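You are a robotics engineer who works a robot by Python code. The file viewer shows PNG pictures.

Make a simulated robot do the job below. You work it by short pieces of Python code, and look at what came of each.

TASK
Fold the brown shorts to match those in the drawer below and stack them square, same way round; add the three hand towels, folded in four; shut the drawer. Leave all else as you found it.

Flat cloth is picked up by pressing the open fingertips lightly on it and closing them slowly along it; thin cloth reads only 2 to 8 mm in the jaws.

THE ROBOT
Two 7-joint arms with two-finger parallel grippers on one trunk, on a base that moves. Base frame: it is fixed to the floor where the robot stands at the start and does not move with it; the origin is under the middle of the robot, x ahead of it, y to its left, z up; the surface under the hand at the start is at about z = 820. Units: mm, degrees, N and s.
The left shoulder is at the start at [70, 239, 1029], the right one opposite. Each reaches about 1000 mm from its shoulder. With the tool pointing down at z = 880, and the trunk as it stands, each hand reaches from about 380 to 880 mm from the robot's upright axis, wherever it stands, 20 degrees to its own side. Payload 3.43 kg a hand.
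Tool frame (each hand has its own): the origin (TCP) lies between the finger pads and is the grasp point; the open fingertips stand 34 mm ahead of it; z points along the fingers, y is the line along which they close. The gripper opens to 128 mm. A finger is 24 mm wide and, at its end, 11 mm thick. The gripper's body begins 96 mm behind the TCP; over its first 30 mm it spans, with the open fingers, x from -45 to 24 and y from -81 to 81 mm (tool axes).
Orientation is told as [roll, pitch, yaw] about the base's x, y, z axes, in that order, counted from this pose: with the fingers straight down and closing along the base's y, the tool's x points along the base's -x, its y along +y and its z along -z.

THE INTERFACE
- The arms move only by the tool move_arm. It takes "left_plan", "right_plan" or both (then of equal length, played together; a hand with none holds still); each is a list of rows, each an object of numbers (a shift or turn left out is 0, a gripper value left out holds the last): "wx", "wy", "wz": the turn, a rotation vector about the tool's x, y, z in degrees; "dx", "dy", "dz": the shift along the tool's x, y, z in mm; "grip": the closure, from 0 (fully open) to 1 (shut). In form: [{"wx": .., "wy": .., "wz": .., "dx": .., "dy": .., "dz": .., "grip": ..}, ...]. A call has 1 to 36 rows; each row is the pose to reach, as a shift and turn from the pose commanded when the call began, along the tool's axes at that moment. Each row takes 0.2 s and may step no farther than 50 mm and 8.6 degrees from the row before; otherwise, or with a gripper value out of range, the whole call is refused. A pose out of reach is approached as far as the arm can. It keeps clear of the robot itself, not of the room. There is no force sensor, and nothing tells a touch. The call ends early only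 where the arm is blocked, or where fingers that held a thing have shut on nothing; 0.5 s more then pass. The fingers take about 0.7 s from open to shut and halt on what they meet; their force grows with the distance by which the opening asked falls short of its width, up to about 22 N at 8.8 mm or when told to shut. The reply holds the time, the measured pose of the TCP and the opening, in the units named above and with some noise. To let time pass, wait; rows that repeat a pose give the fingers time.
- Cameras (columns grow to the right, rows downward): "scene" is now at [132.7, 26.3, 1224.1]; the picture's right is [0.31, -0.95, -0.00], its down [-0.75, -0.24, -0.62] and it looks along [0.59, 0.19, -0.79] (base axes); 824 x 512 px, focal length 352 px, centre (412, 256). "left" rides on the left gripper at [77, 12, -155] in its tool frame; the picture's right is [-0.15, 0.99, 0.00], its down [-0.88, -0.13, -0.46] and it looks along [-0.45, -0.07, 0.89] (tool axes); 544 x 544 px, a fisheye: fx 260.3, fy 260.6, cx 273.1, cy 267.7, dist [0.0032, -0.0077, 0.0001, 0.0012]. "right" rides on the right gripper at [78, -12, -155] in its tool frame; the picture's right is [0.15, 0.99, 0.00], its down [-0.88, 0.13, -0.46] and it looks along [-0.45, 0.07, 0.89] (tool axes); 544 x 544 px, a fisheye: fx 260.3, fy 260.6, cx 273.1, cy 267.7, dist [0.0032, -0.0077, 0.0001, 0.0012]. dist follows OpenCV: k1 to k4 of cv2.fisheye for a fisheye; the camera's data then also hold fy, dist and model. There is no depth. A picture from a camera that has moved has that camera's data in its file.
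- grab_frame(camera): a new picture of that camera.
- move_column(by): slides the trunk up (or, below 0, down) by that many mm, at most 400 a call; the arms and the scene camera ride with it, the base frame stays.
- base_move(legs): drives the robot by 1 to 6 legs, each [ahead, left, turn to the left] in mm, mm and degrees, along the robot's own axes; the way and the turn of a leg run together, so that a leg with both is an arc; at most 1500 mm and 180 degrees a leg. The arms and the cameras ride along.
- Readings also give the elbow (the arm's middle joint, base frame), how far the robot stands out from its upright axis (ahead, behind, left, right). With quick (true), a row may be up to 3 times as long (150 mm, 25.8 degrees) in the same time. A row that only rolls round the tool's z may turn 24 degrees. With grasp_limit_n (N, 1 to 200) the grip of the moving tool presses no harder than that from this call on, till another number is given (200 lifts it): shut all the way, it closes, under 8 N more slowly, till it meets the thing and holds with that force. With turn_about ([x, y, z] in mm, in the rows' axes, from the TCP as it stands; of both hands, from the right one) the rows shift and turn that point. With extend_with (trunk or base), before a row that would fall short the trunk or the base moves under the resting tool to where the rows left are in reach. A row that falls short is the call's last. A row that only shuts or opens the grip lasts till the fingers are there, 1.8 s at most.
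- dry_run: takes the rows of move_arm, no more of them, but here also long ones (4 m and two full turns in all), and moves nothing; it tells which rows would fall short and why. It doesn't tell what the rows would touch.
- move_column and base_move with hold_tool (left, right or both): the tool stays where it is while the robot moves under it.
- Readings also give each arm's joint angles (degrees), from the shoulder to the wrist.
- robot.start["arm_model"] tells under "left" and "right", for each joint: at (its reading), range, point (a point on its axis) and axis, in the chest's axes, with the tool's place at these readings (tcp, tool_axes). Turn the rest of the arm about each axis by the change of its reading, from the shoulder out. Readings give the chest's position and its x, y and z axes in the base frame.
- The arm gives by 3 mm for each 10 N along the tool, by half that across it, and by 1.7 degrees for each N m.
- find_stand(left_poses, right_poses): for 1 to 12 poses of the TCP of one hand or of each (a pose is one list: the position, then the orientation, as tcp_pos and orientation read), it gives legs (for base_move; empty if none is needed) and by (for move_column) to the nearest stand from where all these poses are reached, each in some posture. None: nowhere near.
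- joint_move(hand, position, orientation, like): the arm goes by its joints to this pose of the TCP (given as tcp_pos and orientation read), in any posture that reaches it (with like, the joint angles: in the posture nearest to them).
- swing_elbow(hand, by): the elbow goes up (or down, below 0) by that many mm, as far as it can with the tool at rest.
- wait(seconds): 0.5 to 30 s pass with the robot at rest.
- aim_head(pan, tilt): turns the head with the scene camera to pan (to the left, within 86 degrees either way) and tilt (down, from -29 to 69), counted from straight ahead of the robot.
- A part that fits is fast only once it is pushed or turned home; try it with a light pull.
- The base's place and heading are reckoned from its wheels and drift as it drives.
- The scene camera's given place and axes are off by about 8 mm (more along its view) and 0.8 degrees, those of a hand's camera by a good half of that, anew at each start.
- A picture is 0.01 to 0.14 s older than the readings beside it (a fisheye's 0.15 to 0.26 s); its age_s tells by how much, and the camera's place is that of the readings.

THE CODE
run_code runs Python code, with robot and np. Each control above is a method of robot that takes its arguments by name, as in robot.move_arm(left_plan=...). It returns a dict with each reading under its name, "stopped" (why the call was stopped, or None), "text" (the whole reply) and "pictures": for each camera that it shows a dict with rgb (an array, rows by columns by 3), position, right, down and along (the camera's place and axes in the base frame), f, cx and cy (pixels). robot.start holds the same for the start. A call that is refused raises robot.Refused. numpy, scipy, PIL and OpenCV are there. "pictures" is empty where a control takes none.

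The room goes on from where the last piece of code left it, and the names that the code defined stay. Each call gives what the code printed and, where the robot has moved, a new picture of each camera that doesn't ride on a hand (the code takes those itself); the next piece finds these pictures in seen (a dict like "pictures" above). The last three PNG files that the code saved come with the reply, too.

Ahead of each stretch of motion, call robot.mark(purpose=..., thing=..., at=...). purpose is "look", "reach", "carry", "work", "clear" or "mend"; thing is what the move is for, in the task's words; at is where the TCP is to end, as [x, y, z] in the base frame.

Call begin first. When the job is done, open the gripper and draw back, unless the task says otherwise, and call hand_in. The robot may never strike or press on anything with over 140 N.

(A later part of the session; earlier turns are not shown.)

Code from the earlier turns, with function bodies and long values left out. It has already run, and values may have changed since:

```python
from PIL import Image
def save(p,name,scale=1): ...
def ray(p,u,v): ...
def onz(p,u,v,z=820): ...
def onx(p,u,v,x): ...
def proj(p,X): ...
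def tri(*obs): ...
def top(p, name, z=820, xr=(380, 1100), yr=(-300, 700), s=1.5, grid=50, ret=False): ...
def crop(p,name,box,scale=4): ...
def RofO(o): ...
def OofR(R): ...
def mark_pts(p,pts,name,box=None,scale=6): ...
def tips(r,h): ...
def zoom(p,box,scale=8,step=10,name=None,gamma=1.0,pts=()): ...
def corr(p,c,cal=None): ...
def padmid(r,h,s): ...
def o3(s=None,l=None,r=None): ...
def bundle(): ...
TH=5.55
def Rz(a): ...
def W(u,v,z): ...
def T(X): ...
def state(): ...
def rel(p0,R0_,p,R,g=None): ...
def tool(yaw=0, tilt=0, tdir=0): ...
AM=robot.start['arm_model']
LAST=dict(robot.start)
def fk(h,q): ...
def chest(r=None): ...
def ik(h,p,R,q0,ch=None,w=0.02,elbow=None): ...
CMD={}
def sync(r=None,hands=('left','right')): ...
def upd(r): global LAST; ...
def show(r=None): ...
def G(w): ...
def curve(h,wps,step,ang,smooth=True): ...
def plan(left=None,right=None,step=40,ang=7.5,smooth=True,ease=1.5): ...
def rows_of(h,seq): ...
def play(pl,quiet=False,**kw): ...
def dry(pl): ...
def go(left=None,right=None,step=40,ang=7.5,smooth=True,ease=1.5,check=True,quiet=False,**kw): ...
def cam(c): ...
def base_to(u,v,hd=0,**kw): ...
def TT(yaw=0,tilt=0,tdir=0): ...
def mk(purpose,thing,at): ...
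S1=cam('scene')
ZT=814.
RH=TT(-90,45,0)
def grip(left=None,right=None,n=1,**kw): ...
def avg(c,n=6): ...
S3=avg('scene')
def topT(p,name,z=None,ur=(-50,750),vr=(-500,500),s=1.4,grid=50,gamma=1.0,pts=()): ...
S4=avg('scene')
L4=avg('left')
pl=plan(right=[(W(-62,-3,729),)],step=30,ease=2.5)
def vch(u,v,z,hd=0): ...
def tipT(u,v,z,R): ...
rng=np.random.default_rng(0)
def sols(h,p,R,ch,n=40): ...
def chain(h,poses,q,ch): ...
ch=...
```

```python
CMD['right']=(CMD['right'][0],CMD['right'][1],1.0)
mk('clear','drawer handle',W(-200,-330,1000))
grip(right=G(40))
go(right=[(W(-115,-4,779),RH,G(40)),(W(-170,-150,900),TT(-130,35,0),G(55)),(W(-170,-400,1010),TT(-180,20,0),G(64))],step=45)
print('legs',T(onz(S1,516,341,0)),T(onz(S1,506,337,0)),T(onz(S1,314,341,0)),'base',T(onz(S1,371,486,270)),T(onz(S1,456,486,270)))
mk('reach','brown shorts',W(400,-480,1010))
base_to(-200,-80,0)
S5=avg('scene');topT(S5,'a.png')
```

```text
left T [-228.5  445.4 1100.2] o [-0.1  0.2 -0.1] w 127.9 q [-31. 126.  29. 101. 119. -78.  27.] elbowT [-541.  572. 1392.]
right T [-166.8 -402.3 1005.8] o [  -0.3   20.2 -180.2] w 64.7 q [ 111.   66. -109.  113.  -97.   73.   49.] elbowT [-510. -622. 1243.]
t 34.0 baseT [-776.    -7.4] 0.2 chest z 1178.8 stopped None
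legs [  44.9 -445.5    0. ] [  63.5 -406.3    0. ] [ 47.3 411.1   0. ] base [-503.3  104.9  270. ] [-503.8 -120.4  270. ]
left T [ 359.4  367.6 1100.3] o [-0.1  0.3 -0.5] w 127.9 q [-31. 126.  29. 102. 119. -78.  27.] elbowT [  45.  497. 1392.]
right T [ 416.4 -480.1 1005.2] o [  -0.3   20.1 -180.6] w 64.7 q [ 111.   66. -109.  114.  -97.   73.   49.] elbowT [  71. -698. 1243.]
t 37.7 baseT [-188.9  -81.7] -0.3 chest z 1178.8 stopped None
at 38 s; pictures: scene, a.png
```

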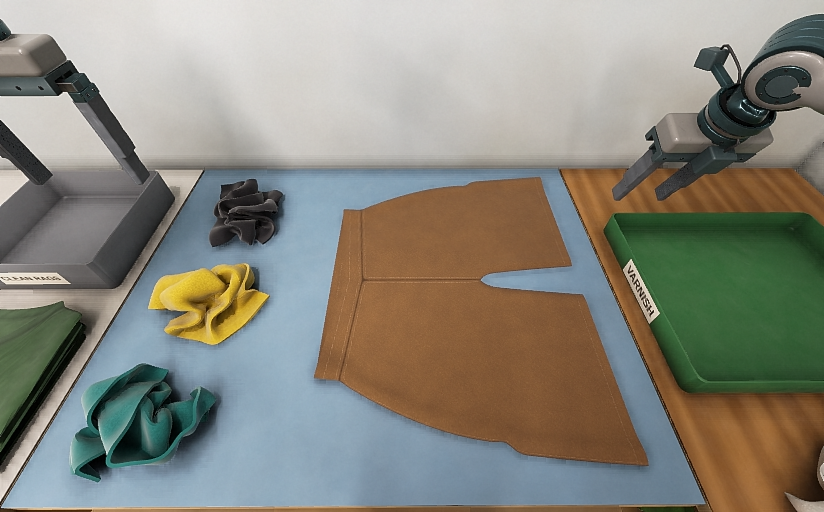

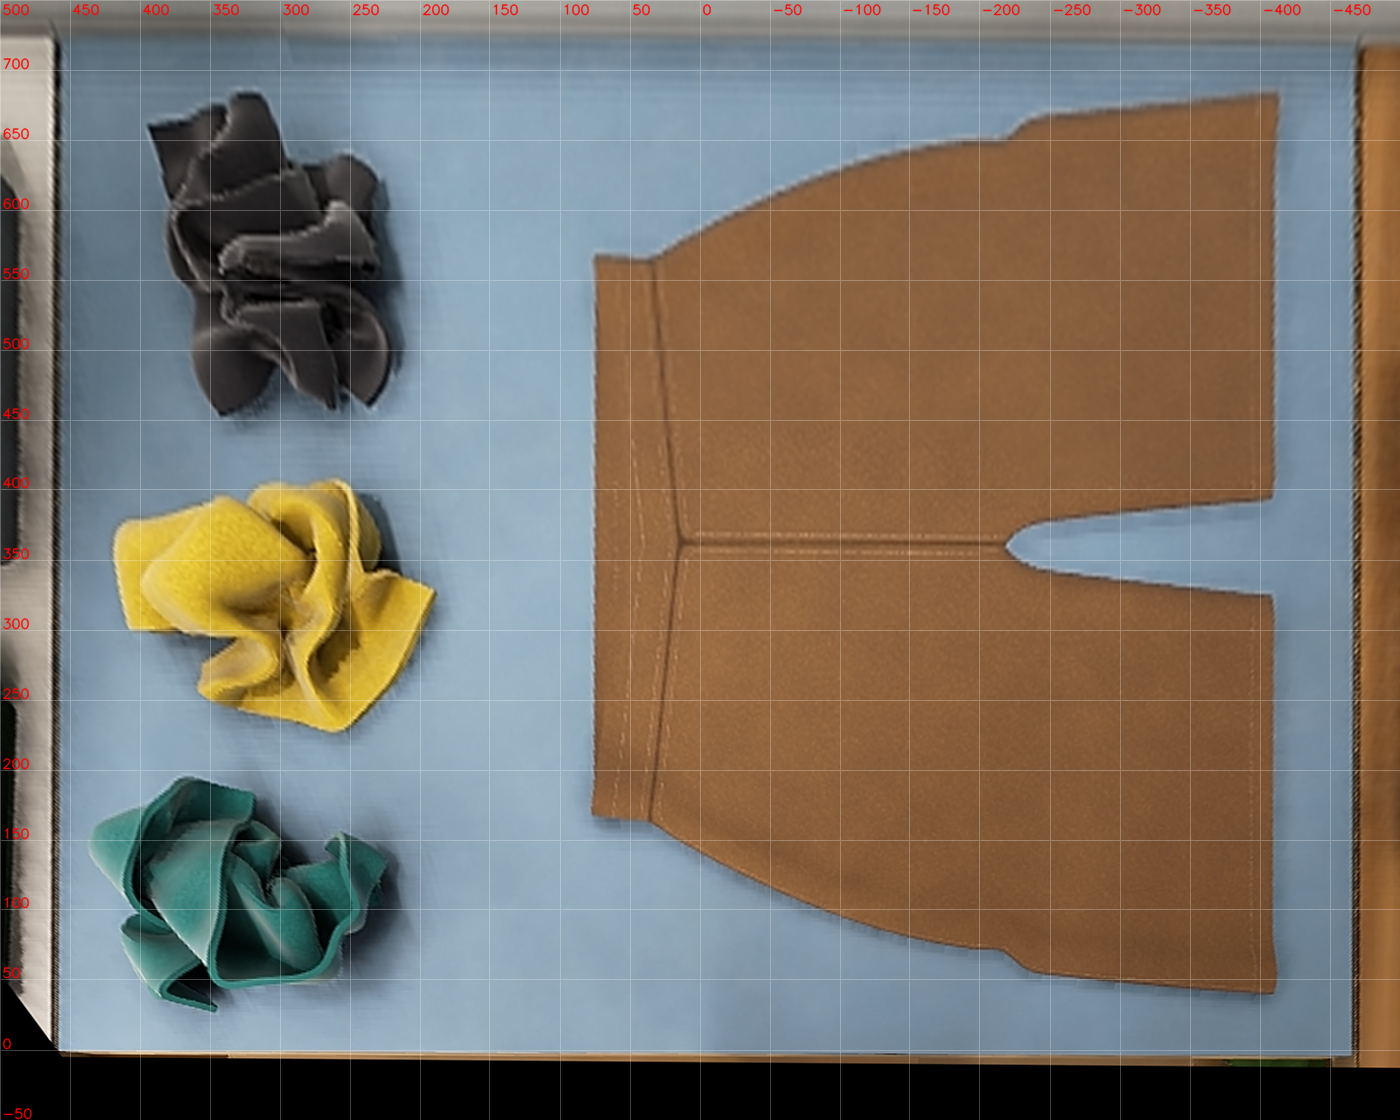

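```python
RL=TT(-90);RR=TT(-180,30,0)
q,e,el=ik('left',W(520,55,985),RL,[97,40,-98,100,93,-86,-40]);print(q,e,T(el))
mk('reach','brown shorts',W(541,55,850))
r=upd(robot.joint_move(hand='left',position=[float(x) for x in W(520,55,985)],orientation=[float(x) for x in OofR(RL)],like=[float(x) for x in q]));sync();show()
go(left=[(tipT(541,55,855,RL),RL,G(56))],right=[(tipT(672,-387,860,RR),RR,G(56))],step=35)
S6=avg('scene');L6=avg('left');R6=avg('right')
zoom(L6,(130,100,430,400),4,20,'a.png',pts=[W(567,75,ZT),W(564,33,ZT),padmid(LAST,'left',1),padmid(LAST,'left',-1)]);zoom(R6,(130,100,430,400),4,20,'b.png',pts=[W(683,-413,ZT),padmid(LAST,'right',1),padmid(LAST,'right',-1)])
```

```text
[ 97.1  24.  -96.   76.2  97.1 -88.4 -37.8] 0.005511944566943518 [ 288.   301.  1226.1]
left T [519.8  54.8 985. ] o [  0.    0.2 -90. ] w 127.9 q [ 95.  24. -92.  77.  94. -91. -37.] elbowT [ 286.  304. 1215.]
right T [ 415.6 -480.7 1005.2] o [  -0.4   20.2 -180.6] w 64.7 q [ 111.   66. -109.  114.  -97.   73.   49.] elbowT [  70. -698. 1242.]
t 45.2 baseT [-185.6  -77.6] -0.1 chest z 1177.8 stopped None
left T [540.9  55.5 888.6] o [  0.   -0.1 -90. ] w 56.2 q [ 88.  22. -94.  71.  90. -84. -41.] elbowT [ 293.  290. 1162.]
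right T [ 655.  -386.4  889.5] o [   0.3   29.9 -180. ] w 55.9 q [  92.   35. -108.   72. -104.   51.   45.] elbowT [ 246. -544. 1184.]
t 48.3 baseT [-185.6  -77.6] -0.1 chest z 1179.3 stopped None
at 48 s; pictures: scene, a.png, b.png
```

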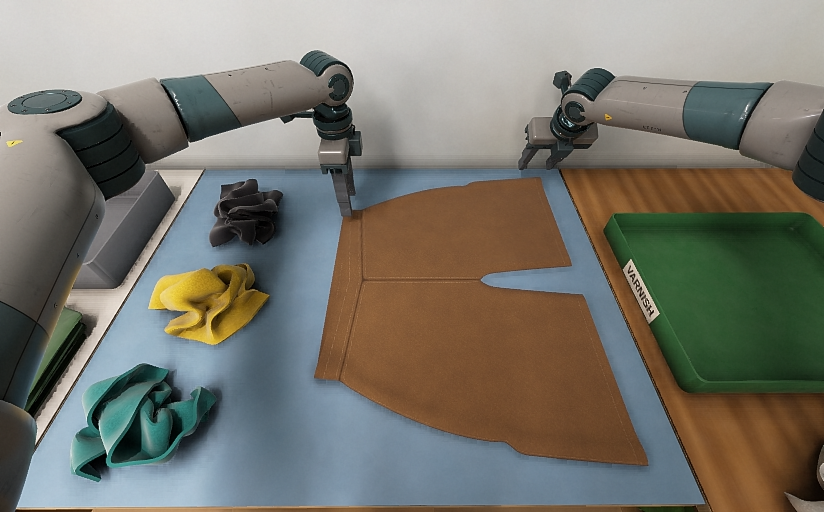

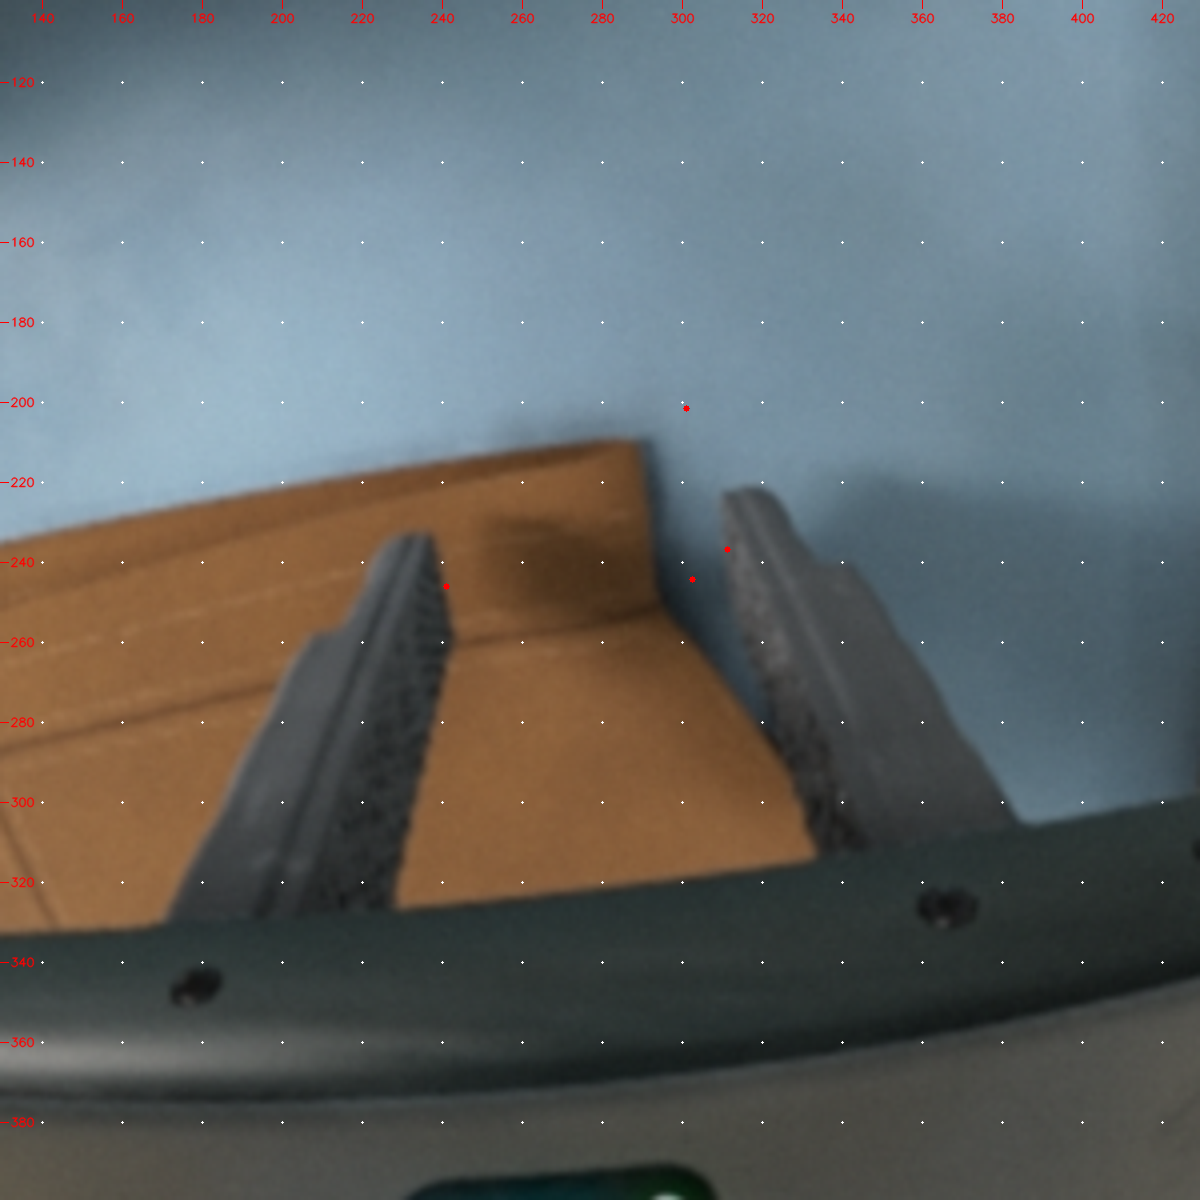

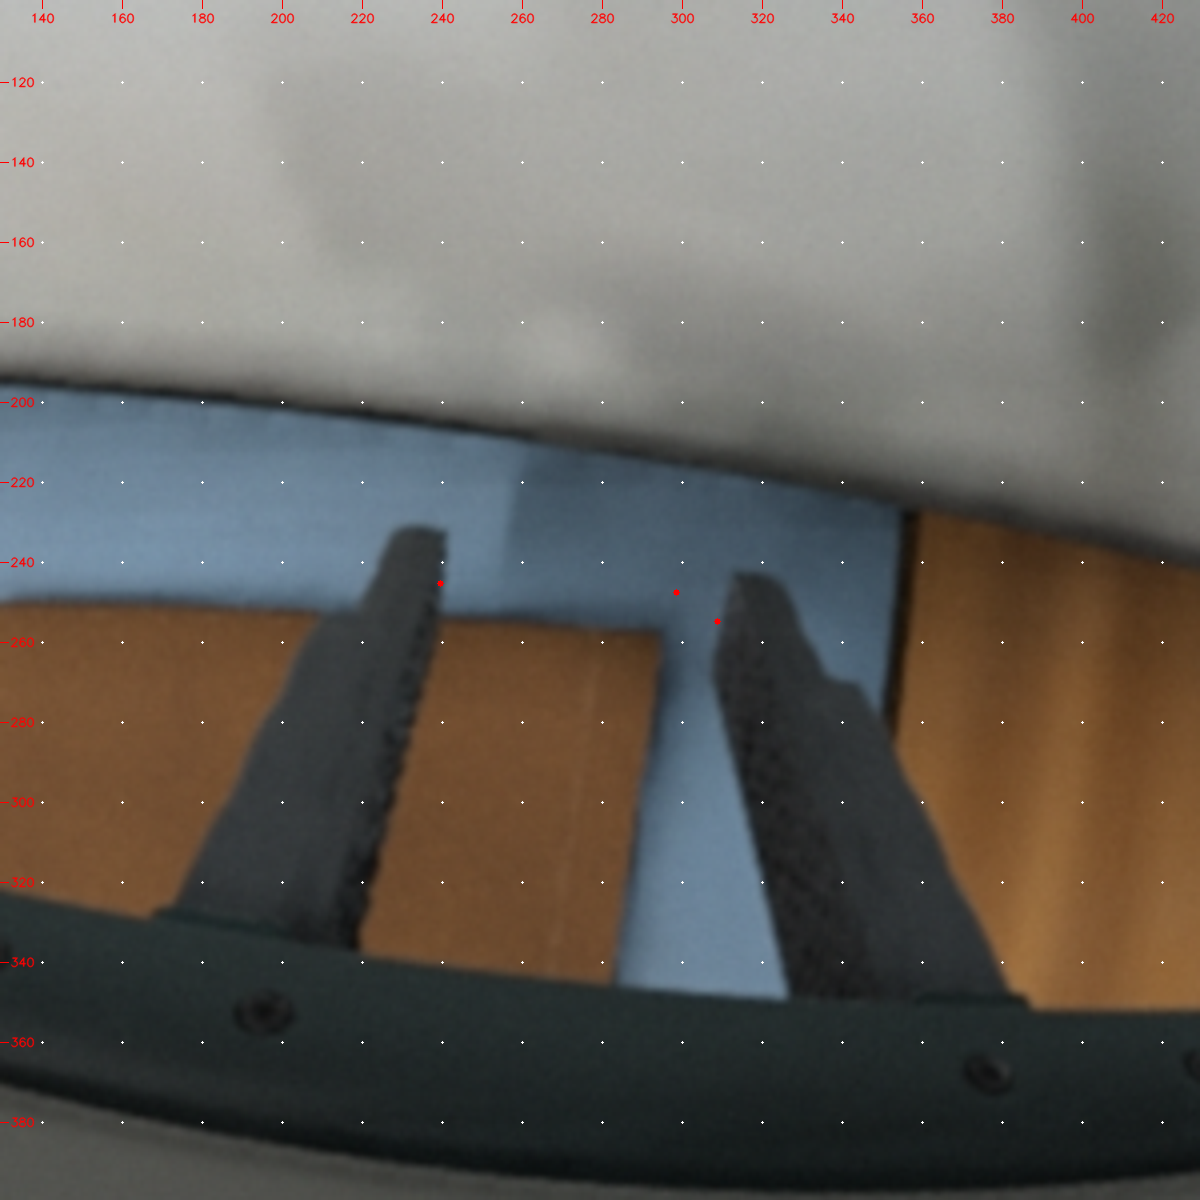

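```python
a=zoom(S6,(325,190,385,235),11,5,pts=tips(LAST,'left'));b=zoom(S6,(505,150,575,195),11,5,pts=tips(LAST,'right'))
Image.fromarray(np.hstack([a,b])).save('a.png')
zoom(S5,(325,190,385,290),10,5,'b.png')
save(L6,'c.png',2)
st6=LAST
```

```text
at 48 s; pictures: a.png, b.png, c.png
```

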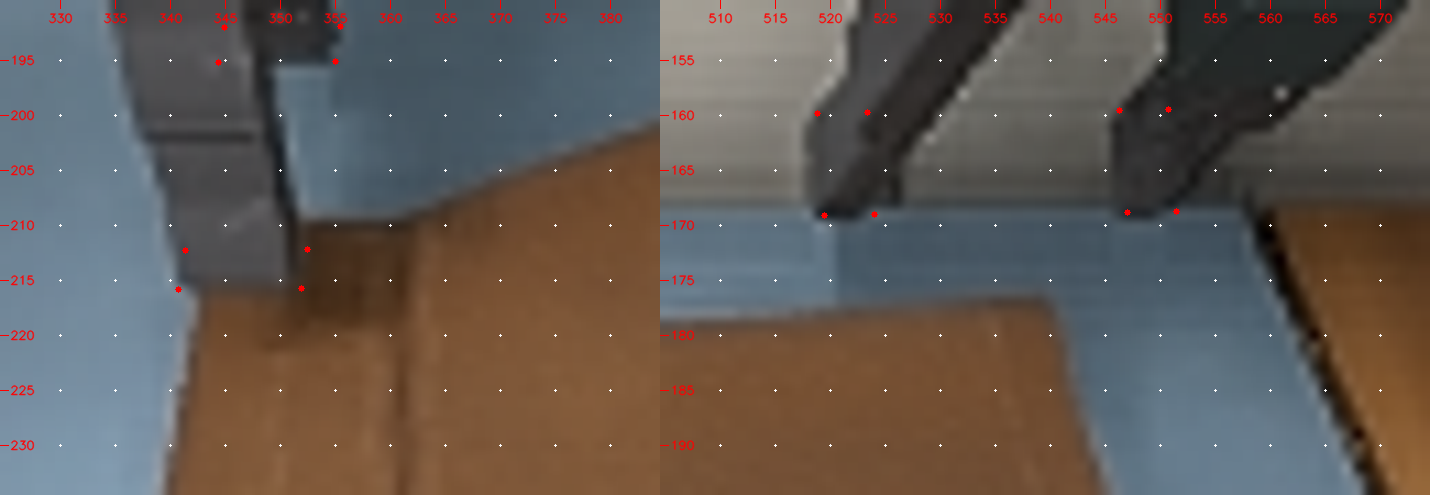

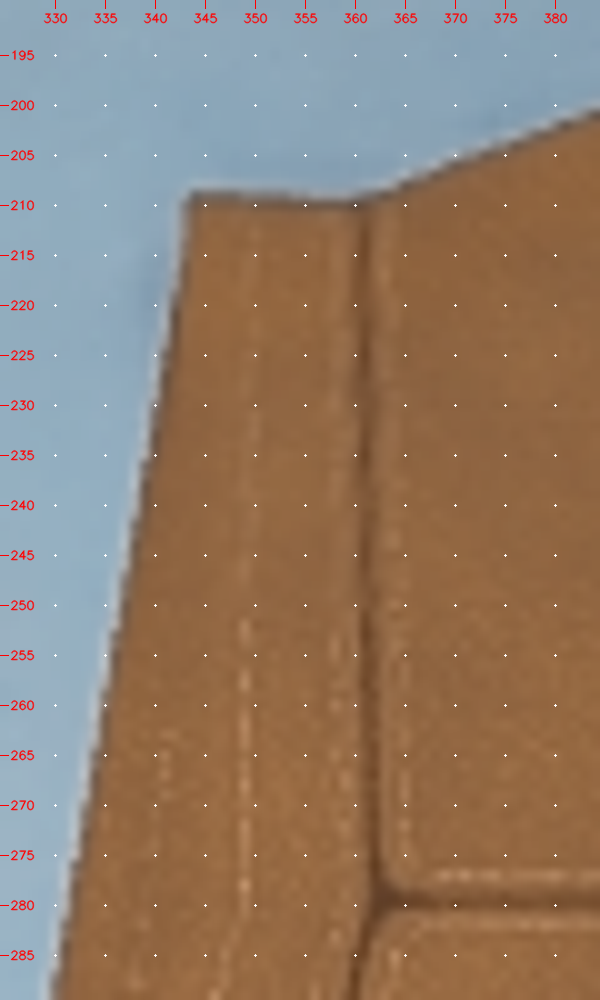

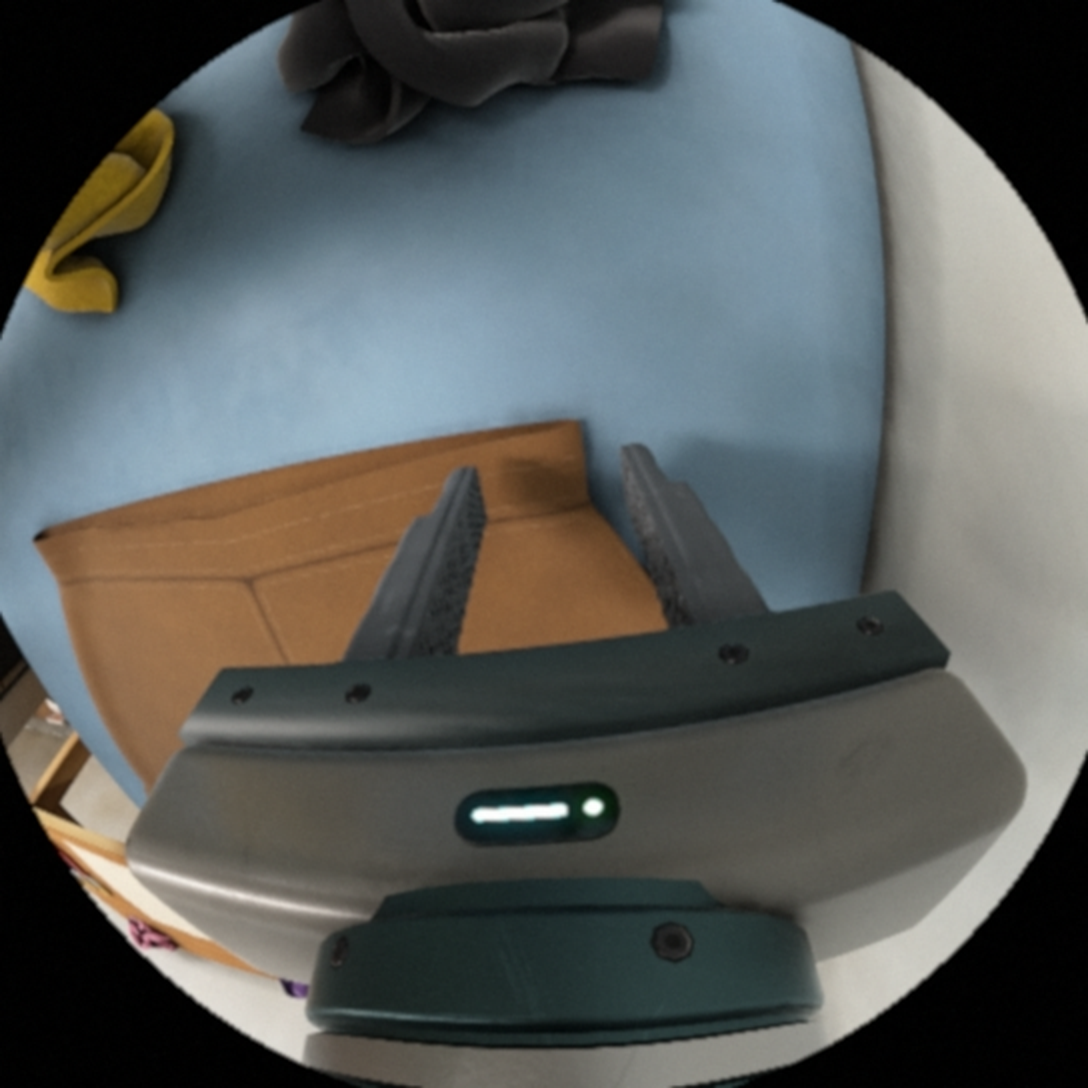

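```python
for n,a,b in[('waist corner',(S6,343.3,208.8),(L6,289.5,209.5)),('yoke end',(S6,361,209.7),(L6,295.5,251)),('yoke V',(S6,362.5,280),(L6,123.7,289)),('near waist corner',(S6,314.5,378),(L6,17,270)),
  ('hem corner',(S6,540,176.3),(R6,295,257)),('table back right',(S6,558,168.3),(R6,355.5,226.5)),('yellow corner',(S6,269.5,295.5),(L6,57.5,156)),('grey corner',(S6,262,245),(L6,150,64))]:
    Y,e=tri(a,b);print(n,T(Y),e)
zoom(S6,(130,160,300,360),6,10,'a.png',gamma=0.7)
```

```text
waist corner [555.1  72.4 826. ] [0.3, 0.3]
yoke end [555.7  31.8 822.8] [0.8, 0.8]
yoke V [357.6  12.6 820.1] [0.4, 0.4]
near waist corner [162.   69.9 828.5] [1.7, 1.7]
hem corner [ 672.5 -408.9  823.3] [0.2, 0.2]
table back right [ 713.4 -468.3  817.2] [1.0, 1.0]
yellow corner [322.3 183.1 820.9] [1.9, 1.9]
grey corner [452.4 233.2 817.8] [1.4, 1.4]
at 48 s; pictures: a.png
```

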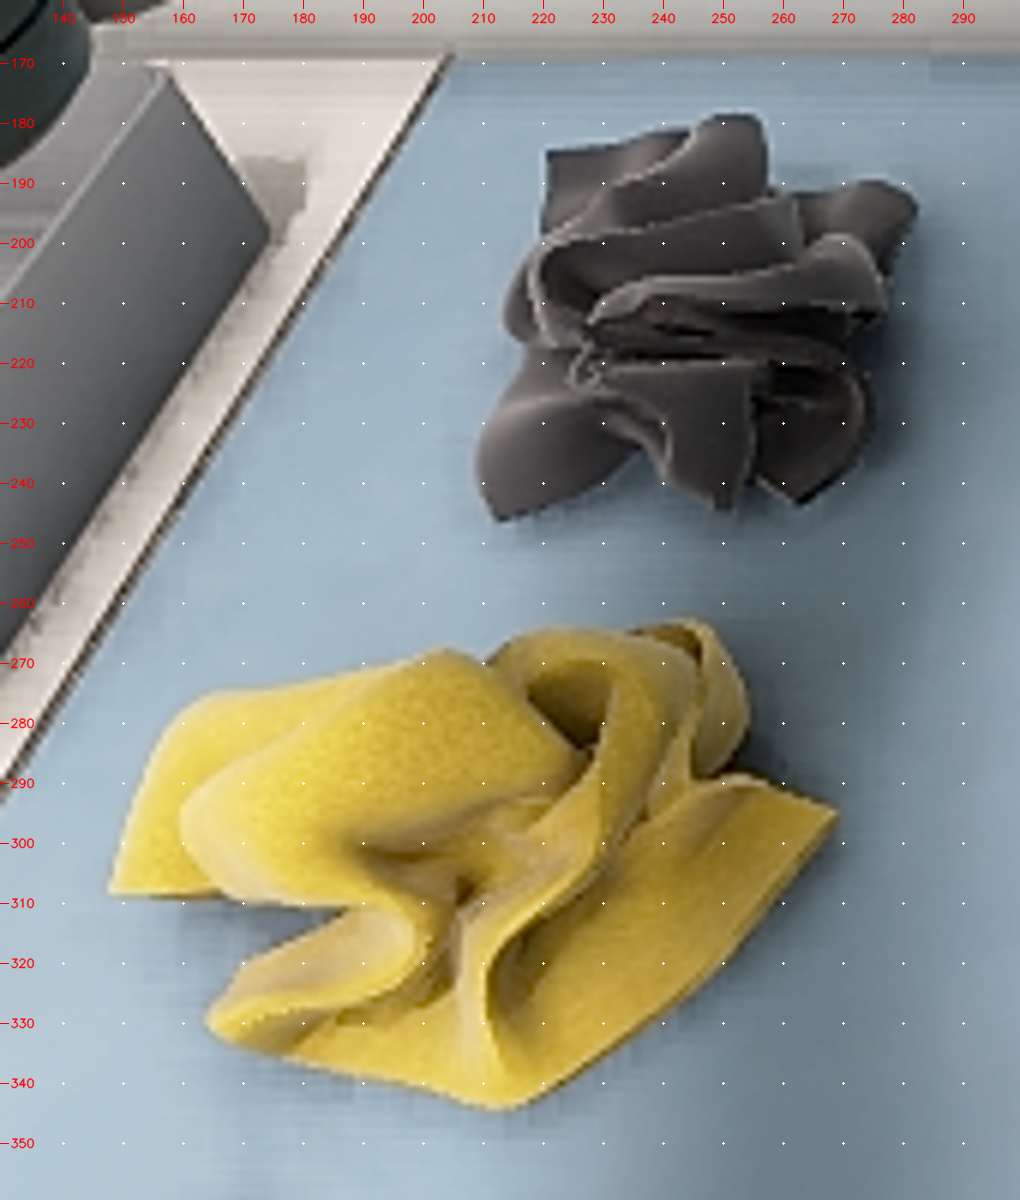

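```python
ZT=816.
mk('reach','brown shorts',tipT(531,52,814,RL))
def lag(h): return T(LAST[h+'_tcp_pos'])-T(CMD[h][0])
print(lag('left'),lag('right'))
go(left=[(tipT(531,52,835,RL),),(tipT(531,52,818,RL),)],right=[(tipT(662,-384,840,RR),),(tipT(662,-384,823,RR),)],step=15,quiet=True)
print(818,lag('left'),lag('right'))
z={'left':818,'right':818};b={h:0 for h in z}
for i in range(4):
    hs=[h for h in z if lag(h)[2]<1.3]
    if not hs: break
    for h in hs: z[h]-=2
    play({h:[(CMD[h][0]-[0,0,2],CMD[h][1],CMD[h][2])] for h in hs},quiet=True);print(z,lag('left'),lag('right'))
show()
def hands(name='a.png',box=(170,150,380,340),s=3.5,gamma=0.8):
    a=zoom(avg('left',3),box,s,0,gamma=gamma);b=zoom(avg('right',3),box,s,0,gamma=gamma);Image.fromarray(np.hstack([a,b])).save(name)
hands()
```

```text
[-0.1  0.5 -0.4] [0.  0.6 0.1]
818 [-0.4  0.3  4.4] [-0.2  1.3  4.6]
left T [530.6  52.3 856.4] o [  0.   -0.1 -90. ] w 55.9 q [ 86.  22. -96.  72.  89. -81. -39.] elbowT [ 291.  291. 1146.]
right T [ 644.8 -382.7  857. ] o [   0.1   30.1 -180.1] w 55.6 q [  90.   36. -109.   73. -108.   49.   48.] elbowT [ 245. -544. 1167.]
t 49.7 baseT [-185.5  -77.6] -0.1 chest z 1179.0 stopped None
at 50 s; pictures: scene, a.png
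```

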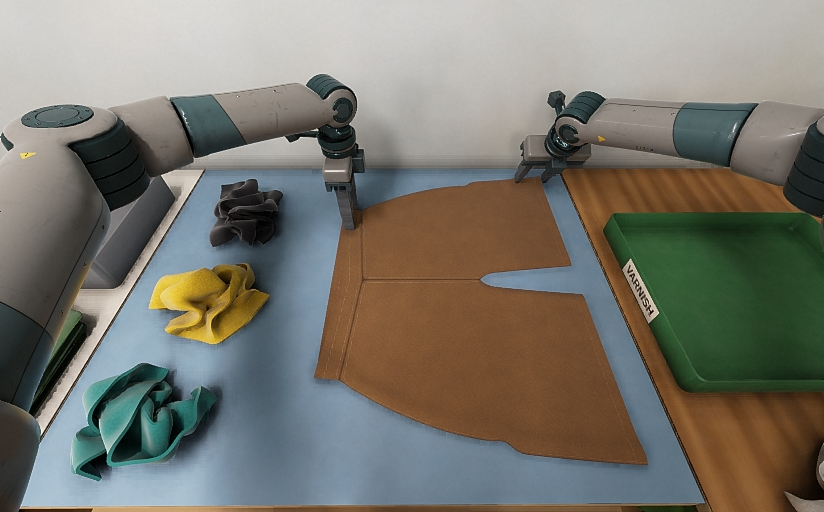

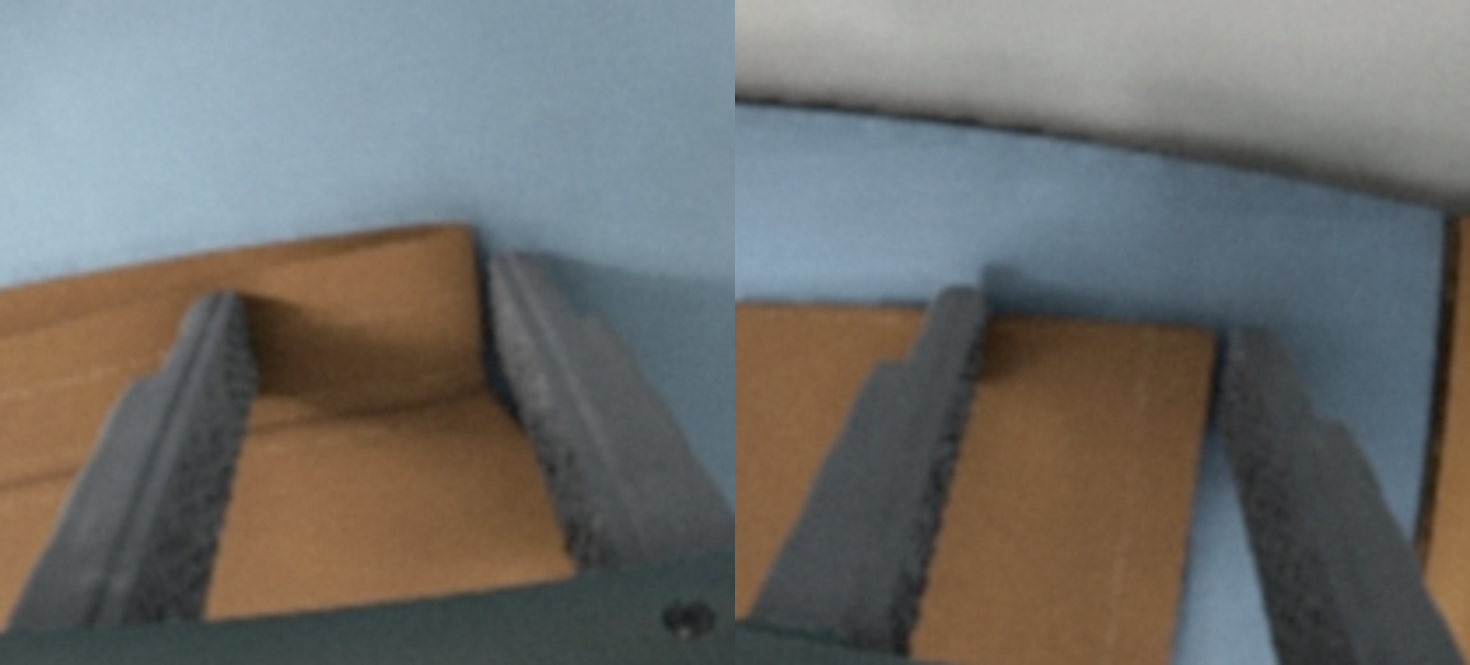

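```python
def pinch(dirs,w0,dz=0,n=6,wend=14,share=1.0,**kw):
    # dirs: hand -> world unit vector toward the finger that is to stay still
    pl={}
    for h,d in dirs.items():
        p,R,g=CMD[h];w=w0[h] if isinstance(w0,dict) else w0;d=np.asarray(d,float);seq=[]
        for i in range(1,n+1):
            wi=w+(wend-w)*i/n;seq.append((p+d*share*(w-wi)/2+[0,0,dz*min(1,i/2)],R,G(wi)))
        seq.append((p+d*share*(w-5)/2+[0,0,dz],R,1.0));seq.append(seq[-1]);pl[h]=seq
    return play(pl,quiet=True,**kw)
U=Rz(TH)[:,0];V=Rz(TH)[:,1];Z=np.array([0,0,1.])
mk('work','brown shorts',tipT(505,52,820,RL))
pinch({'left':-U,'right':V},56,dz=2);show();hands('a.png')
go(left=[(CMD['left'][0]+35*Z-5*U,)],right=[(CMD['right'][0]+35*Z-5*U,)],step=20);hands('b.png',(130,120,420,360),2.6)
```

```text
left T [506.5  52.2 857. ] o [  0.3  -0.4 -90. ] w 6.5 q [ 86.  25. -96.  80.  88. -81. -35.] elbowT [ 284.  310. 1147.]
right T [ 645.  -358.2  857.2] o [   0.2   30.2 -180. ] w 5.2 q [  90.   34. -109.   74. -110.   50.   51.] elbowT [ 252. -533. 1167.]
t 51.5 baseT [-185.5  -77.6] -0.1 chest z 1178.7 stopped None
left T [500.2  52.4 888.8] o [  0.1  -0.4 -90. ] w 6.5 q [ 88.  26. -95.  82.  89. -84. -33.] elbowT [ 283.  316. 1164.]
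right T [ 640.1 -356.5  889.2] o [   0.2   30.  -179.9] w 5.2 q [  93.   35. -109.   77. -108.   52.   51.] elbowT [ 247. -540. 1188.]
t 52.8 baseT [-185.6  -77.6] -0.1 chest z 1179.2 stopped None
at 53 s; pictures: scene, a.png, b.png
```

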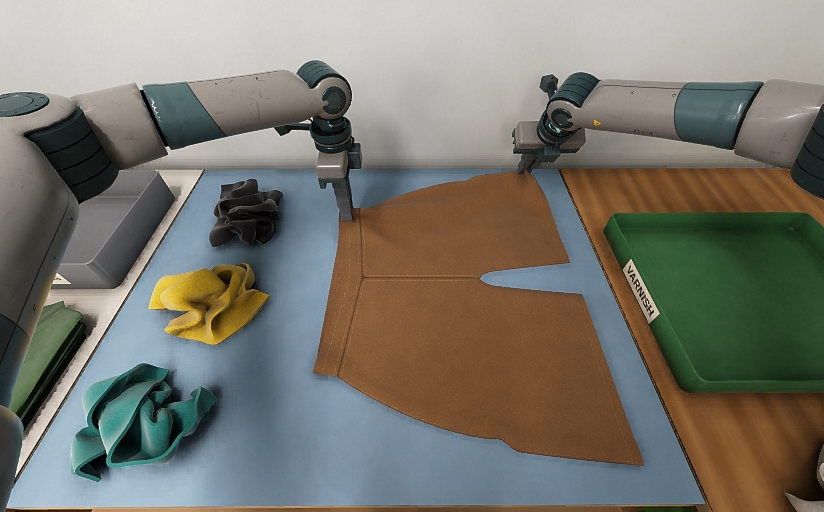

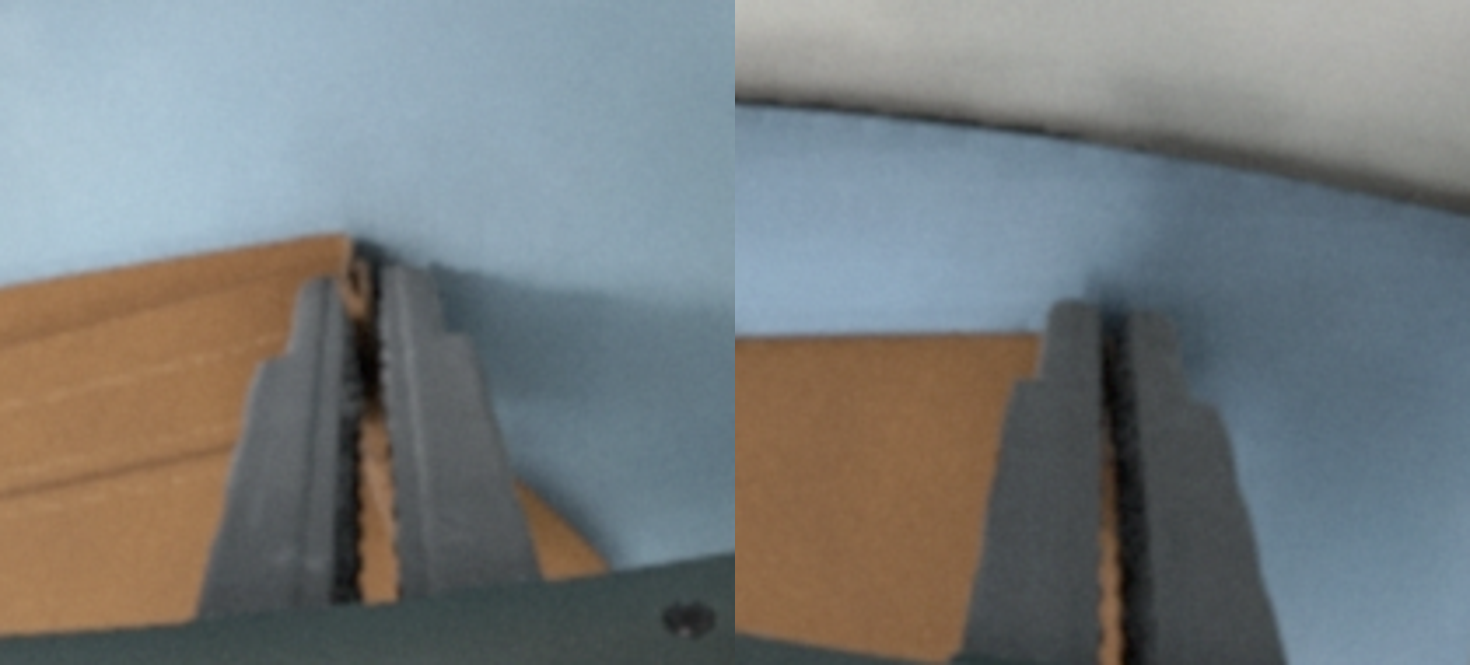

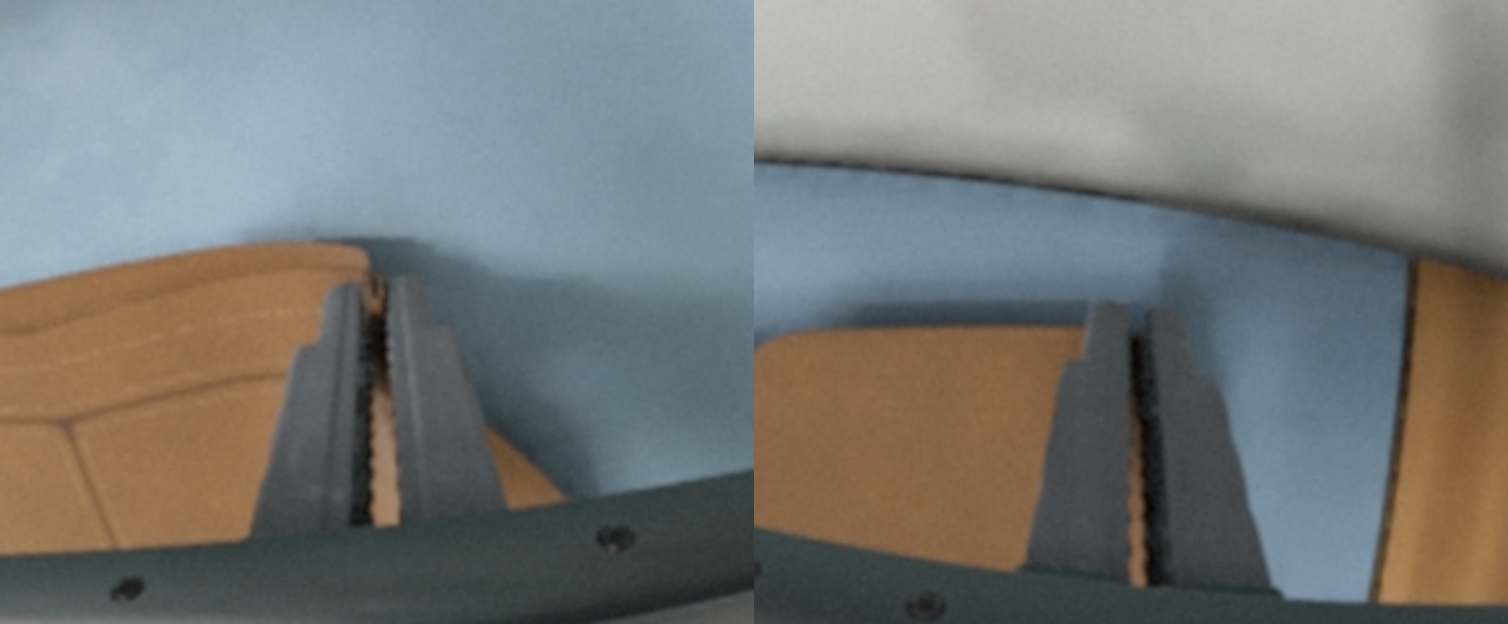

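```python
def tip(h): return T(CMD[h][0]+CMD[h][1][:,2]*34)
print(tip('left'),tip('right'))
def arcL(th): 
    R=TT(-90,35*th/180,0);a=np.radians(th);return (tipT(365+143*np.cos(a),52,826+105*np.sin(a),R),R)
def arcR(th):
    R=TT(-180,30+35*th/180,0);a=np.radians(th);return (tipT(360+303*np.cos(a),-356,828+215*np.sin(a),R),R)
mk('work','brown shorts',arcR(100)[0])
ths=(30,55,80,100)
go(left=[arcL(t) for t in ths],right=[arcR(t) for t in ths],step=30)
S7=cam('scene');save(S7,'a.png',1.5)
base_to(-470,-90,0,hold_tool='both')
```

```text
[500.5  52.  855. ] [ 657.  -358.5  860. ]
DRY: right hand would fall short: row 13, 14, 15, 16 (row 13: joint 4 at its end (1 is at the shoulder); short by 6.0 mm and 0.0 degrees; the last pose is in reach with the trunk moved by -200.0 mm; with extend_with the robot looks for a place from which the rows are in reach)
Traceback (most recent call last):
  File "code29", line 10, in <module>
    go(left=[arcL(t) for t in ths],right=[arcR(t) for t in ths],step=30)
    ~~^^^^^^^^^^^^^^^^^^^^^^^^^^^^^^^^^^^^^^^^^^^^^^^^^^^^^^^^^^^^^^^^^^
  File "code10", line 84, in go
    if check and not dry(pl): raise RuntimeError('out of reach')
                              ^^^^^^^^^^^^^^^^^^^^^^^^^^^^^^^^^^
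RuntimeError: out of reach
at 53 s; pictures: scene
```

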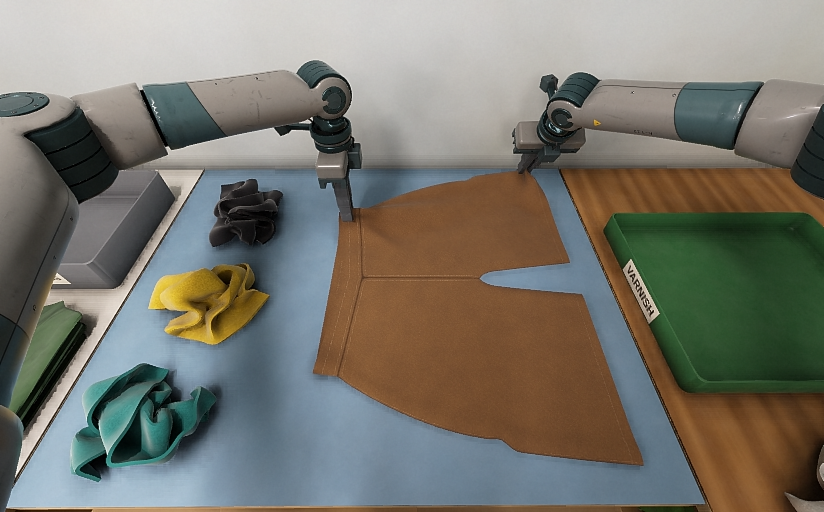

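```python
mk('work','brown shorts',arcR(78)[0])
ths=(30,55,78)
go(left=[arcL(t) for t in ths],right=[arcR(t) for t in ths],step=30)
S7=cam('scene');save(S7,'a.png',1.5)
keep=dict(CMD)
base_to(-470,-90,0,hold_tool='both')
```

```text
left T [386.1  52.4 961.3] o [ 14.8  -0.3 -90. ] w 6.2 q [ 95.  36. -95. 119.  78. -84.  -6.] elbowT [ 249.  385. 1211.]
right T [ 399.2 -354.4 1061.8] o [  -0.2   45.  -180.2] w 5.2 q [ 112.   59. -106.  137. -126.   75.   84.] elbowT [ 112. -670. 1262.]
t 55.8 baseT [-185.6  -77.6] -0.1 chest z 1179.2 stopped None
left T [390.5  51.6 960.6] o [ 15.2  -0.4 -90. ] w 6.2 q [ 92.  14. -93.  48.  85. -76. -54.] elbowT [  26.  218. 1194.]
right T [ 402.6 -355.2 1062.1] o [  -0.2   44.9 -180.2] w 5.2 q [ 103.   36. -105.   79. -114.   54.   55.] elbowT [ -44. -554. 1256.]
t 62.7 baseT [-467.8  -87.7] -0.1 chest z 1178.9 stopped None
at 63 s; pictures: scene, a.png
```

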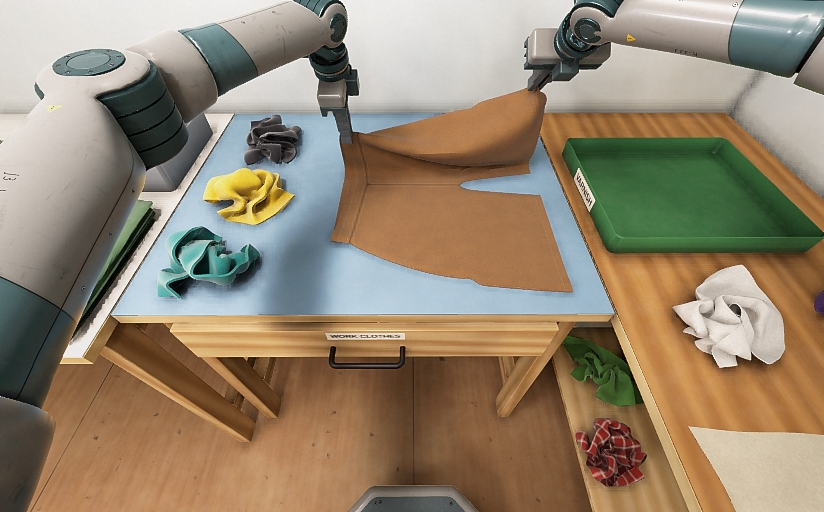

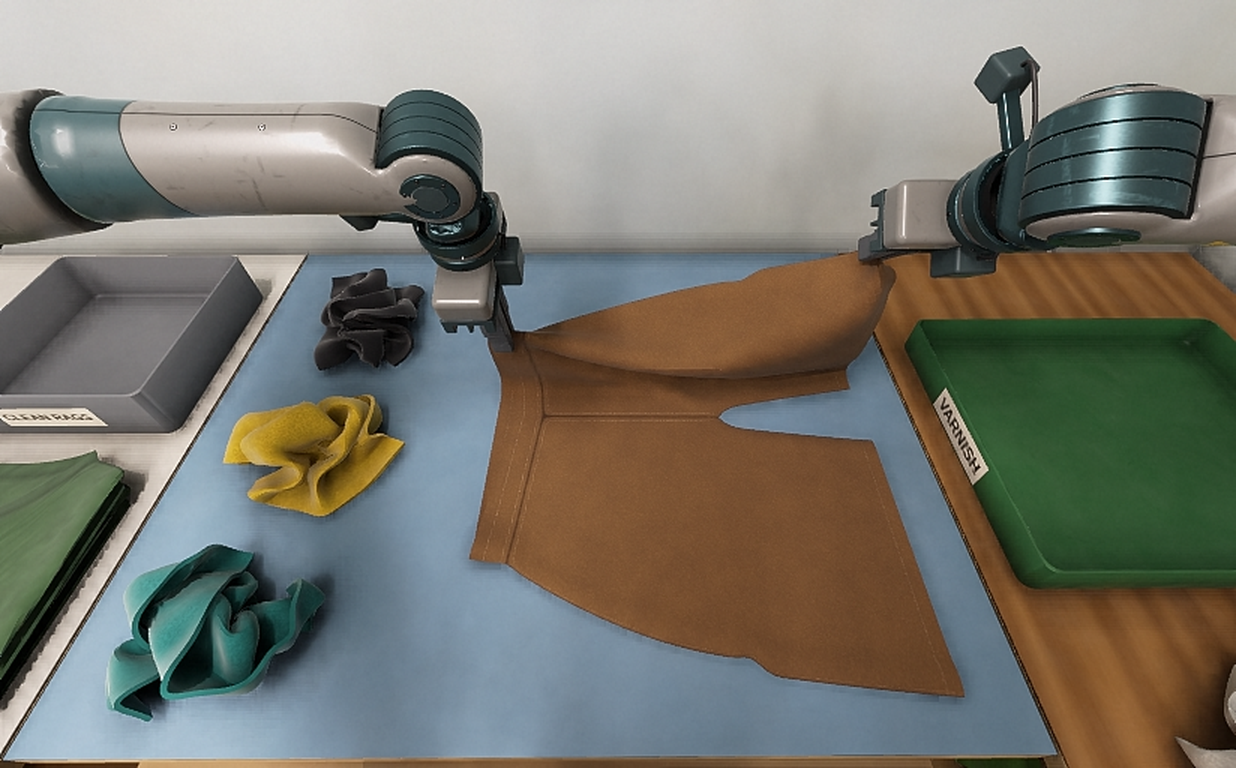

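```python
S8=avg('scene',4);zoom(S8,(310,60,600,310),4.5,0,'a.png',gamma=0.8)
hands('b.png',(0,0,544,544),1.4)
topT(S8,'c.png',z=822,ur=(-50,500),vr=(-500,200),s=1.6)
```

```text
at 63 s; pictures: a.png, b.png, c.png
```

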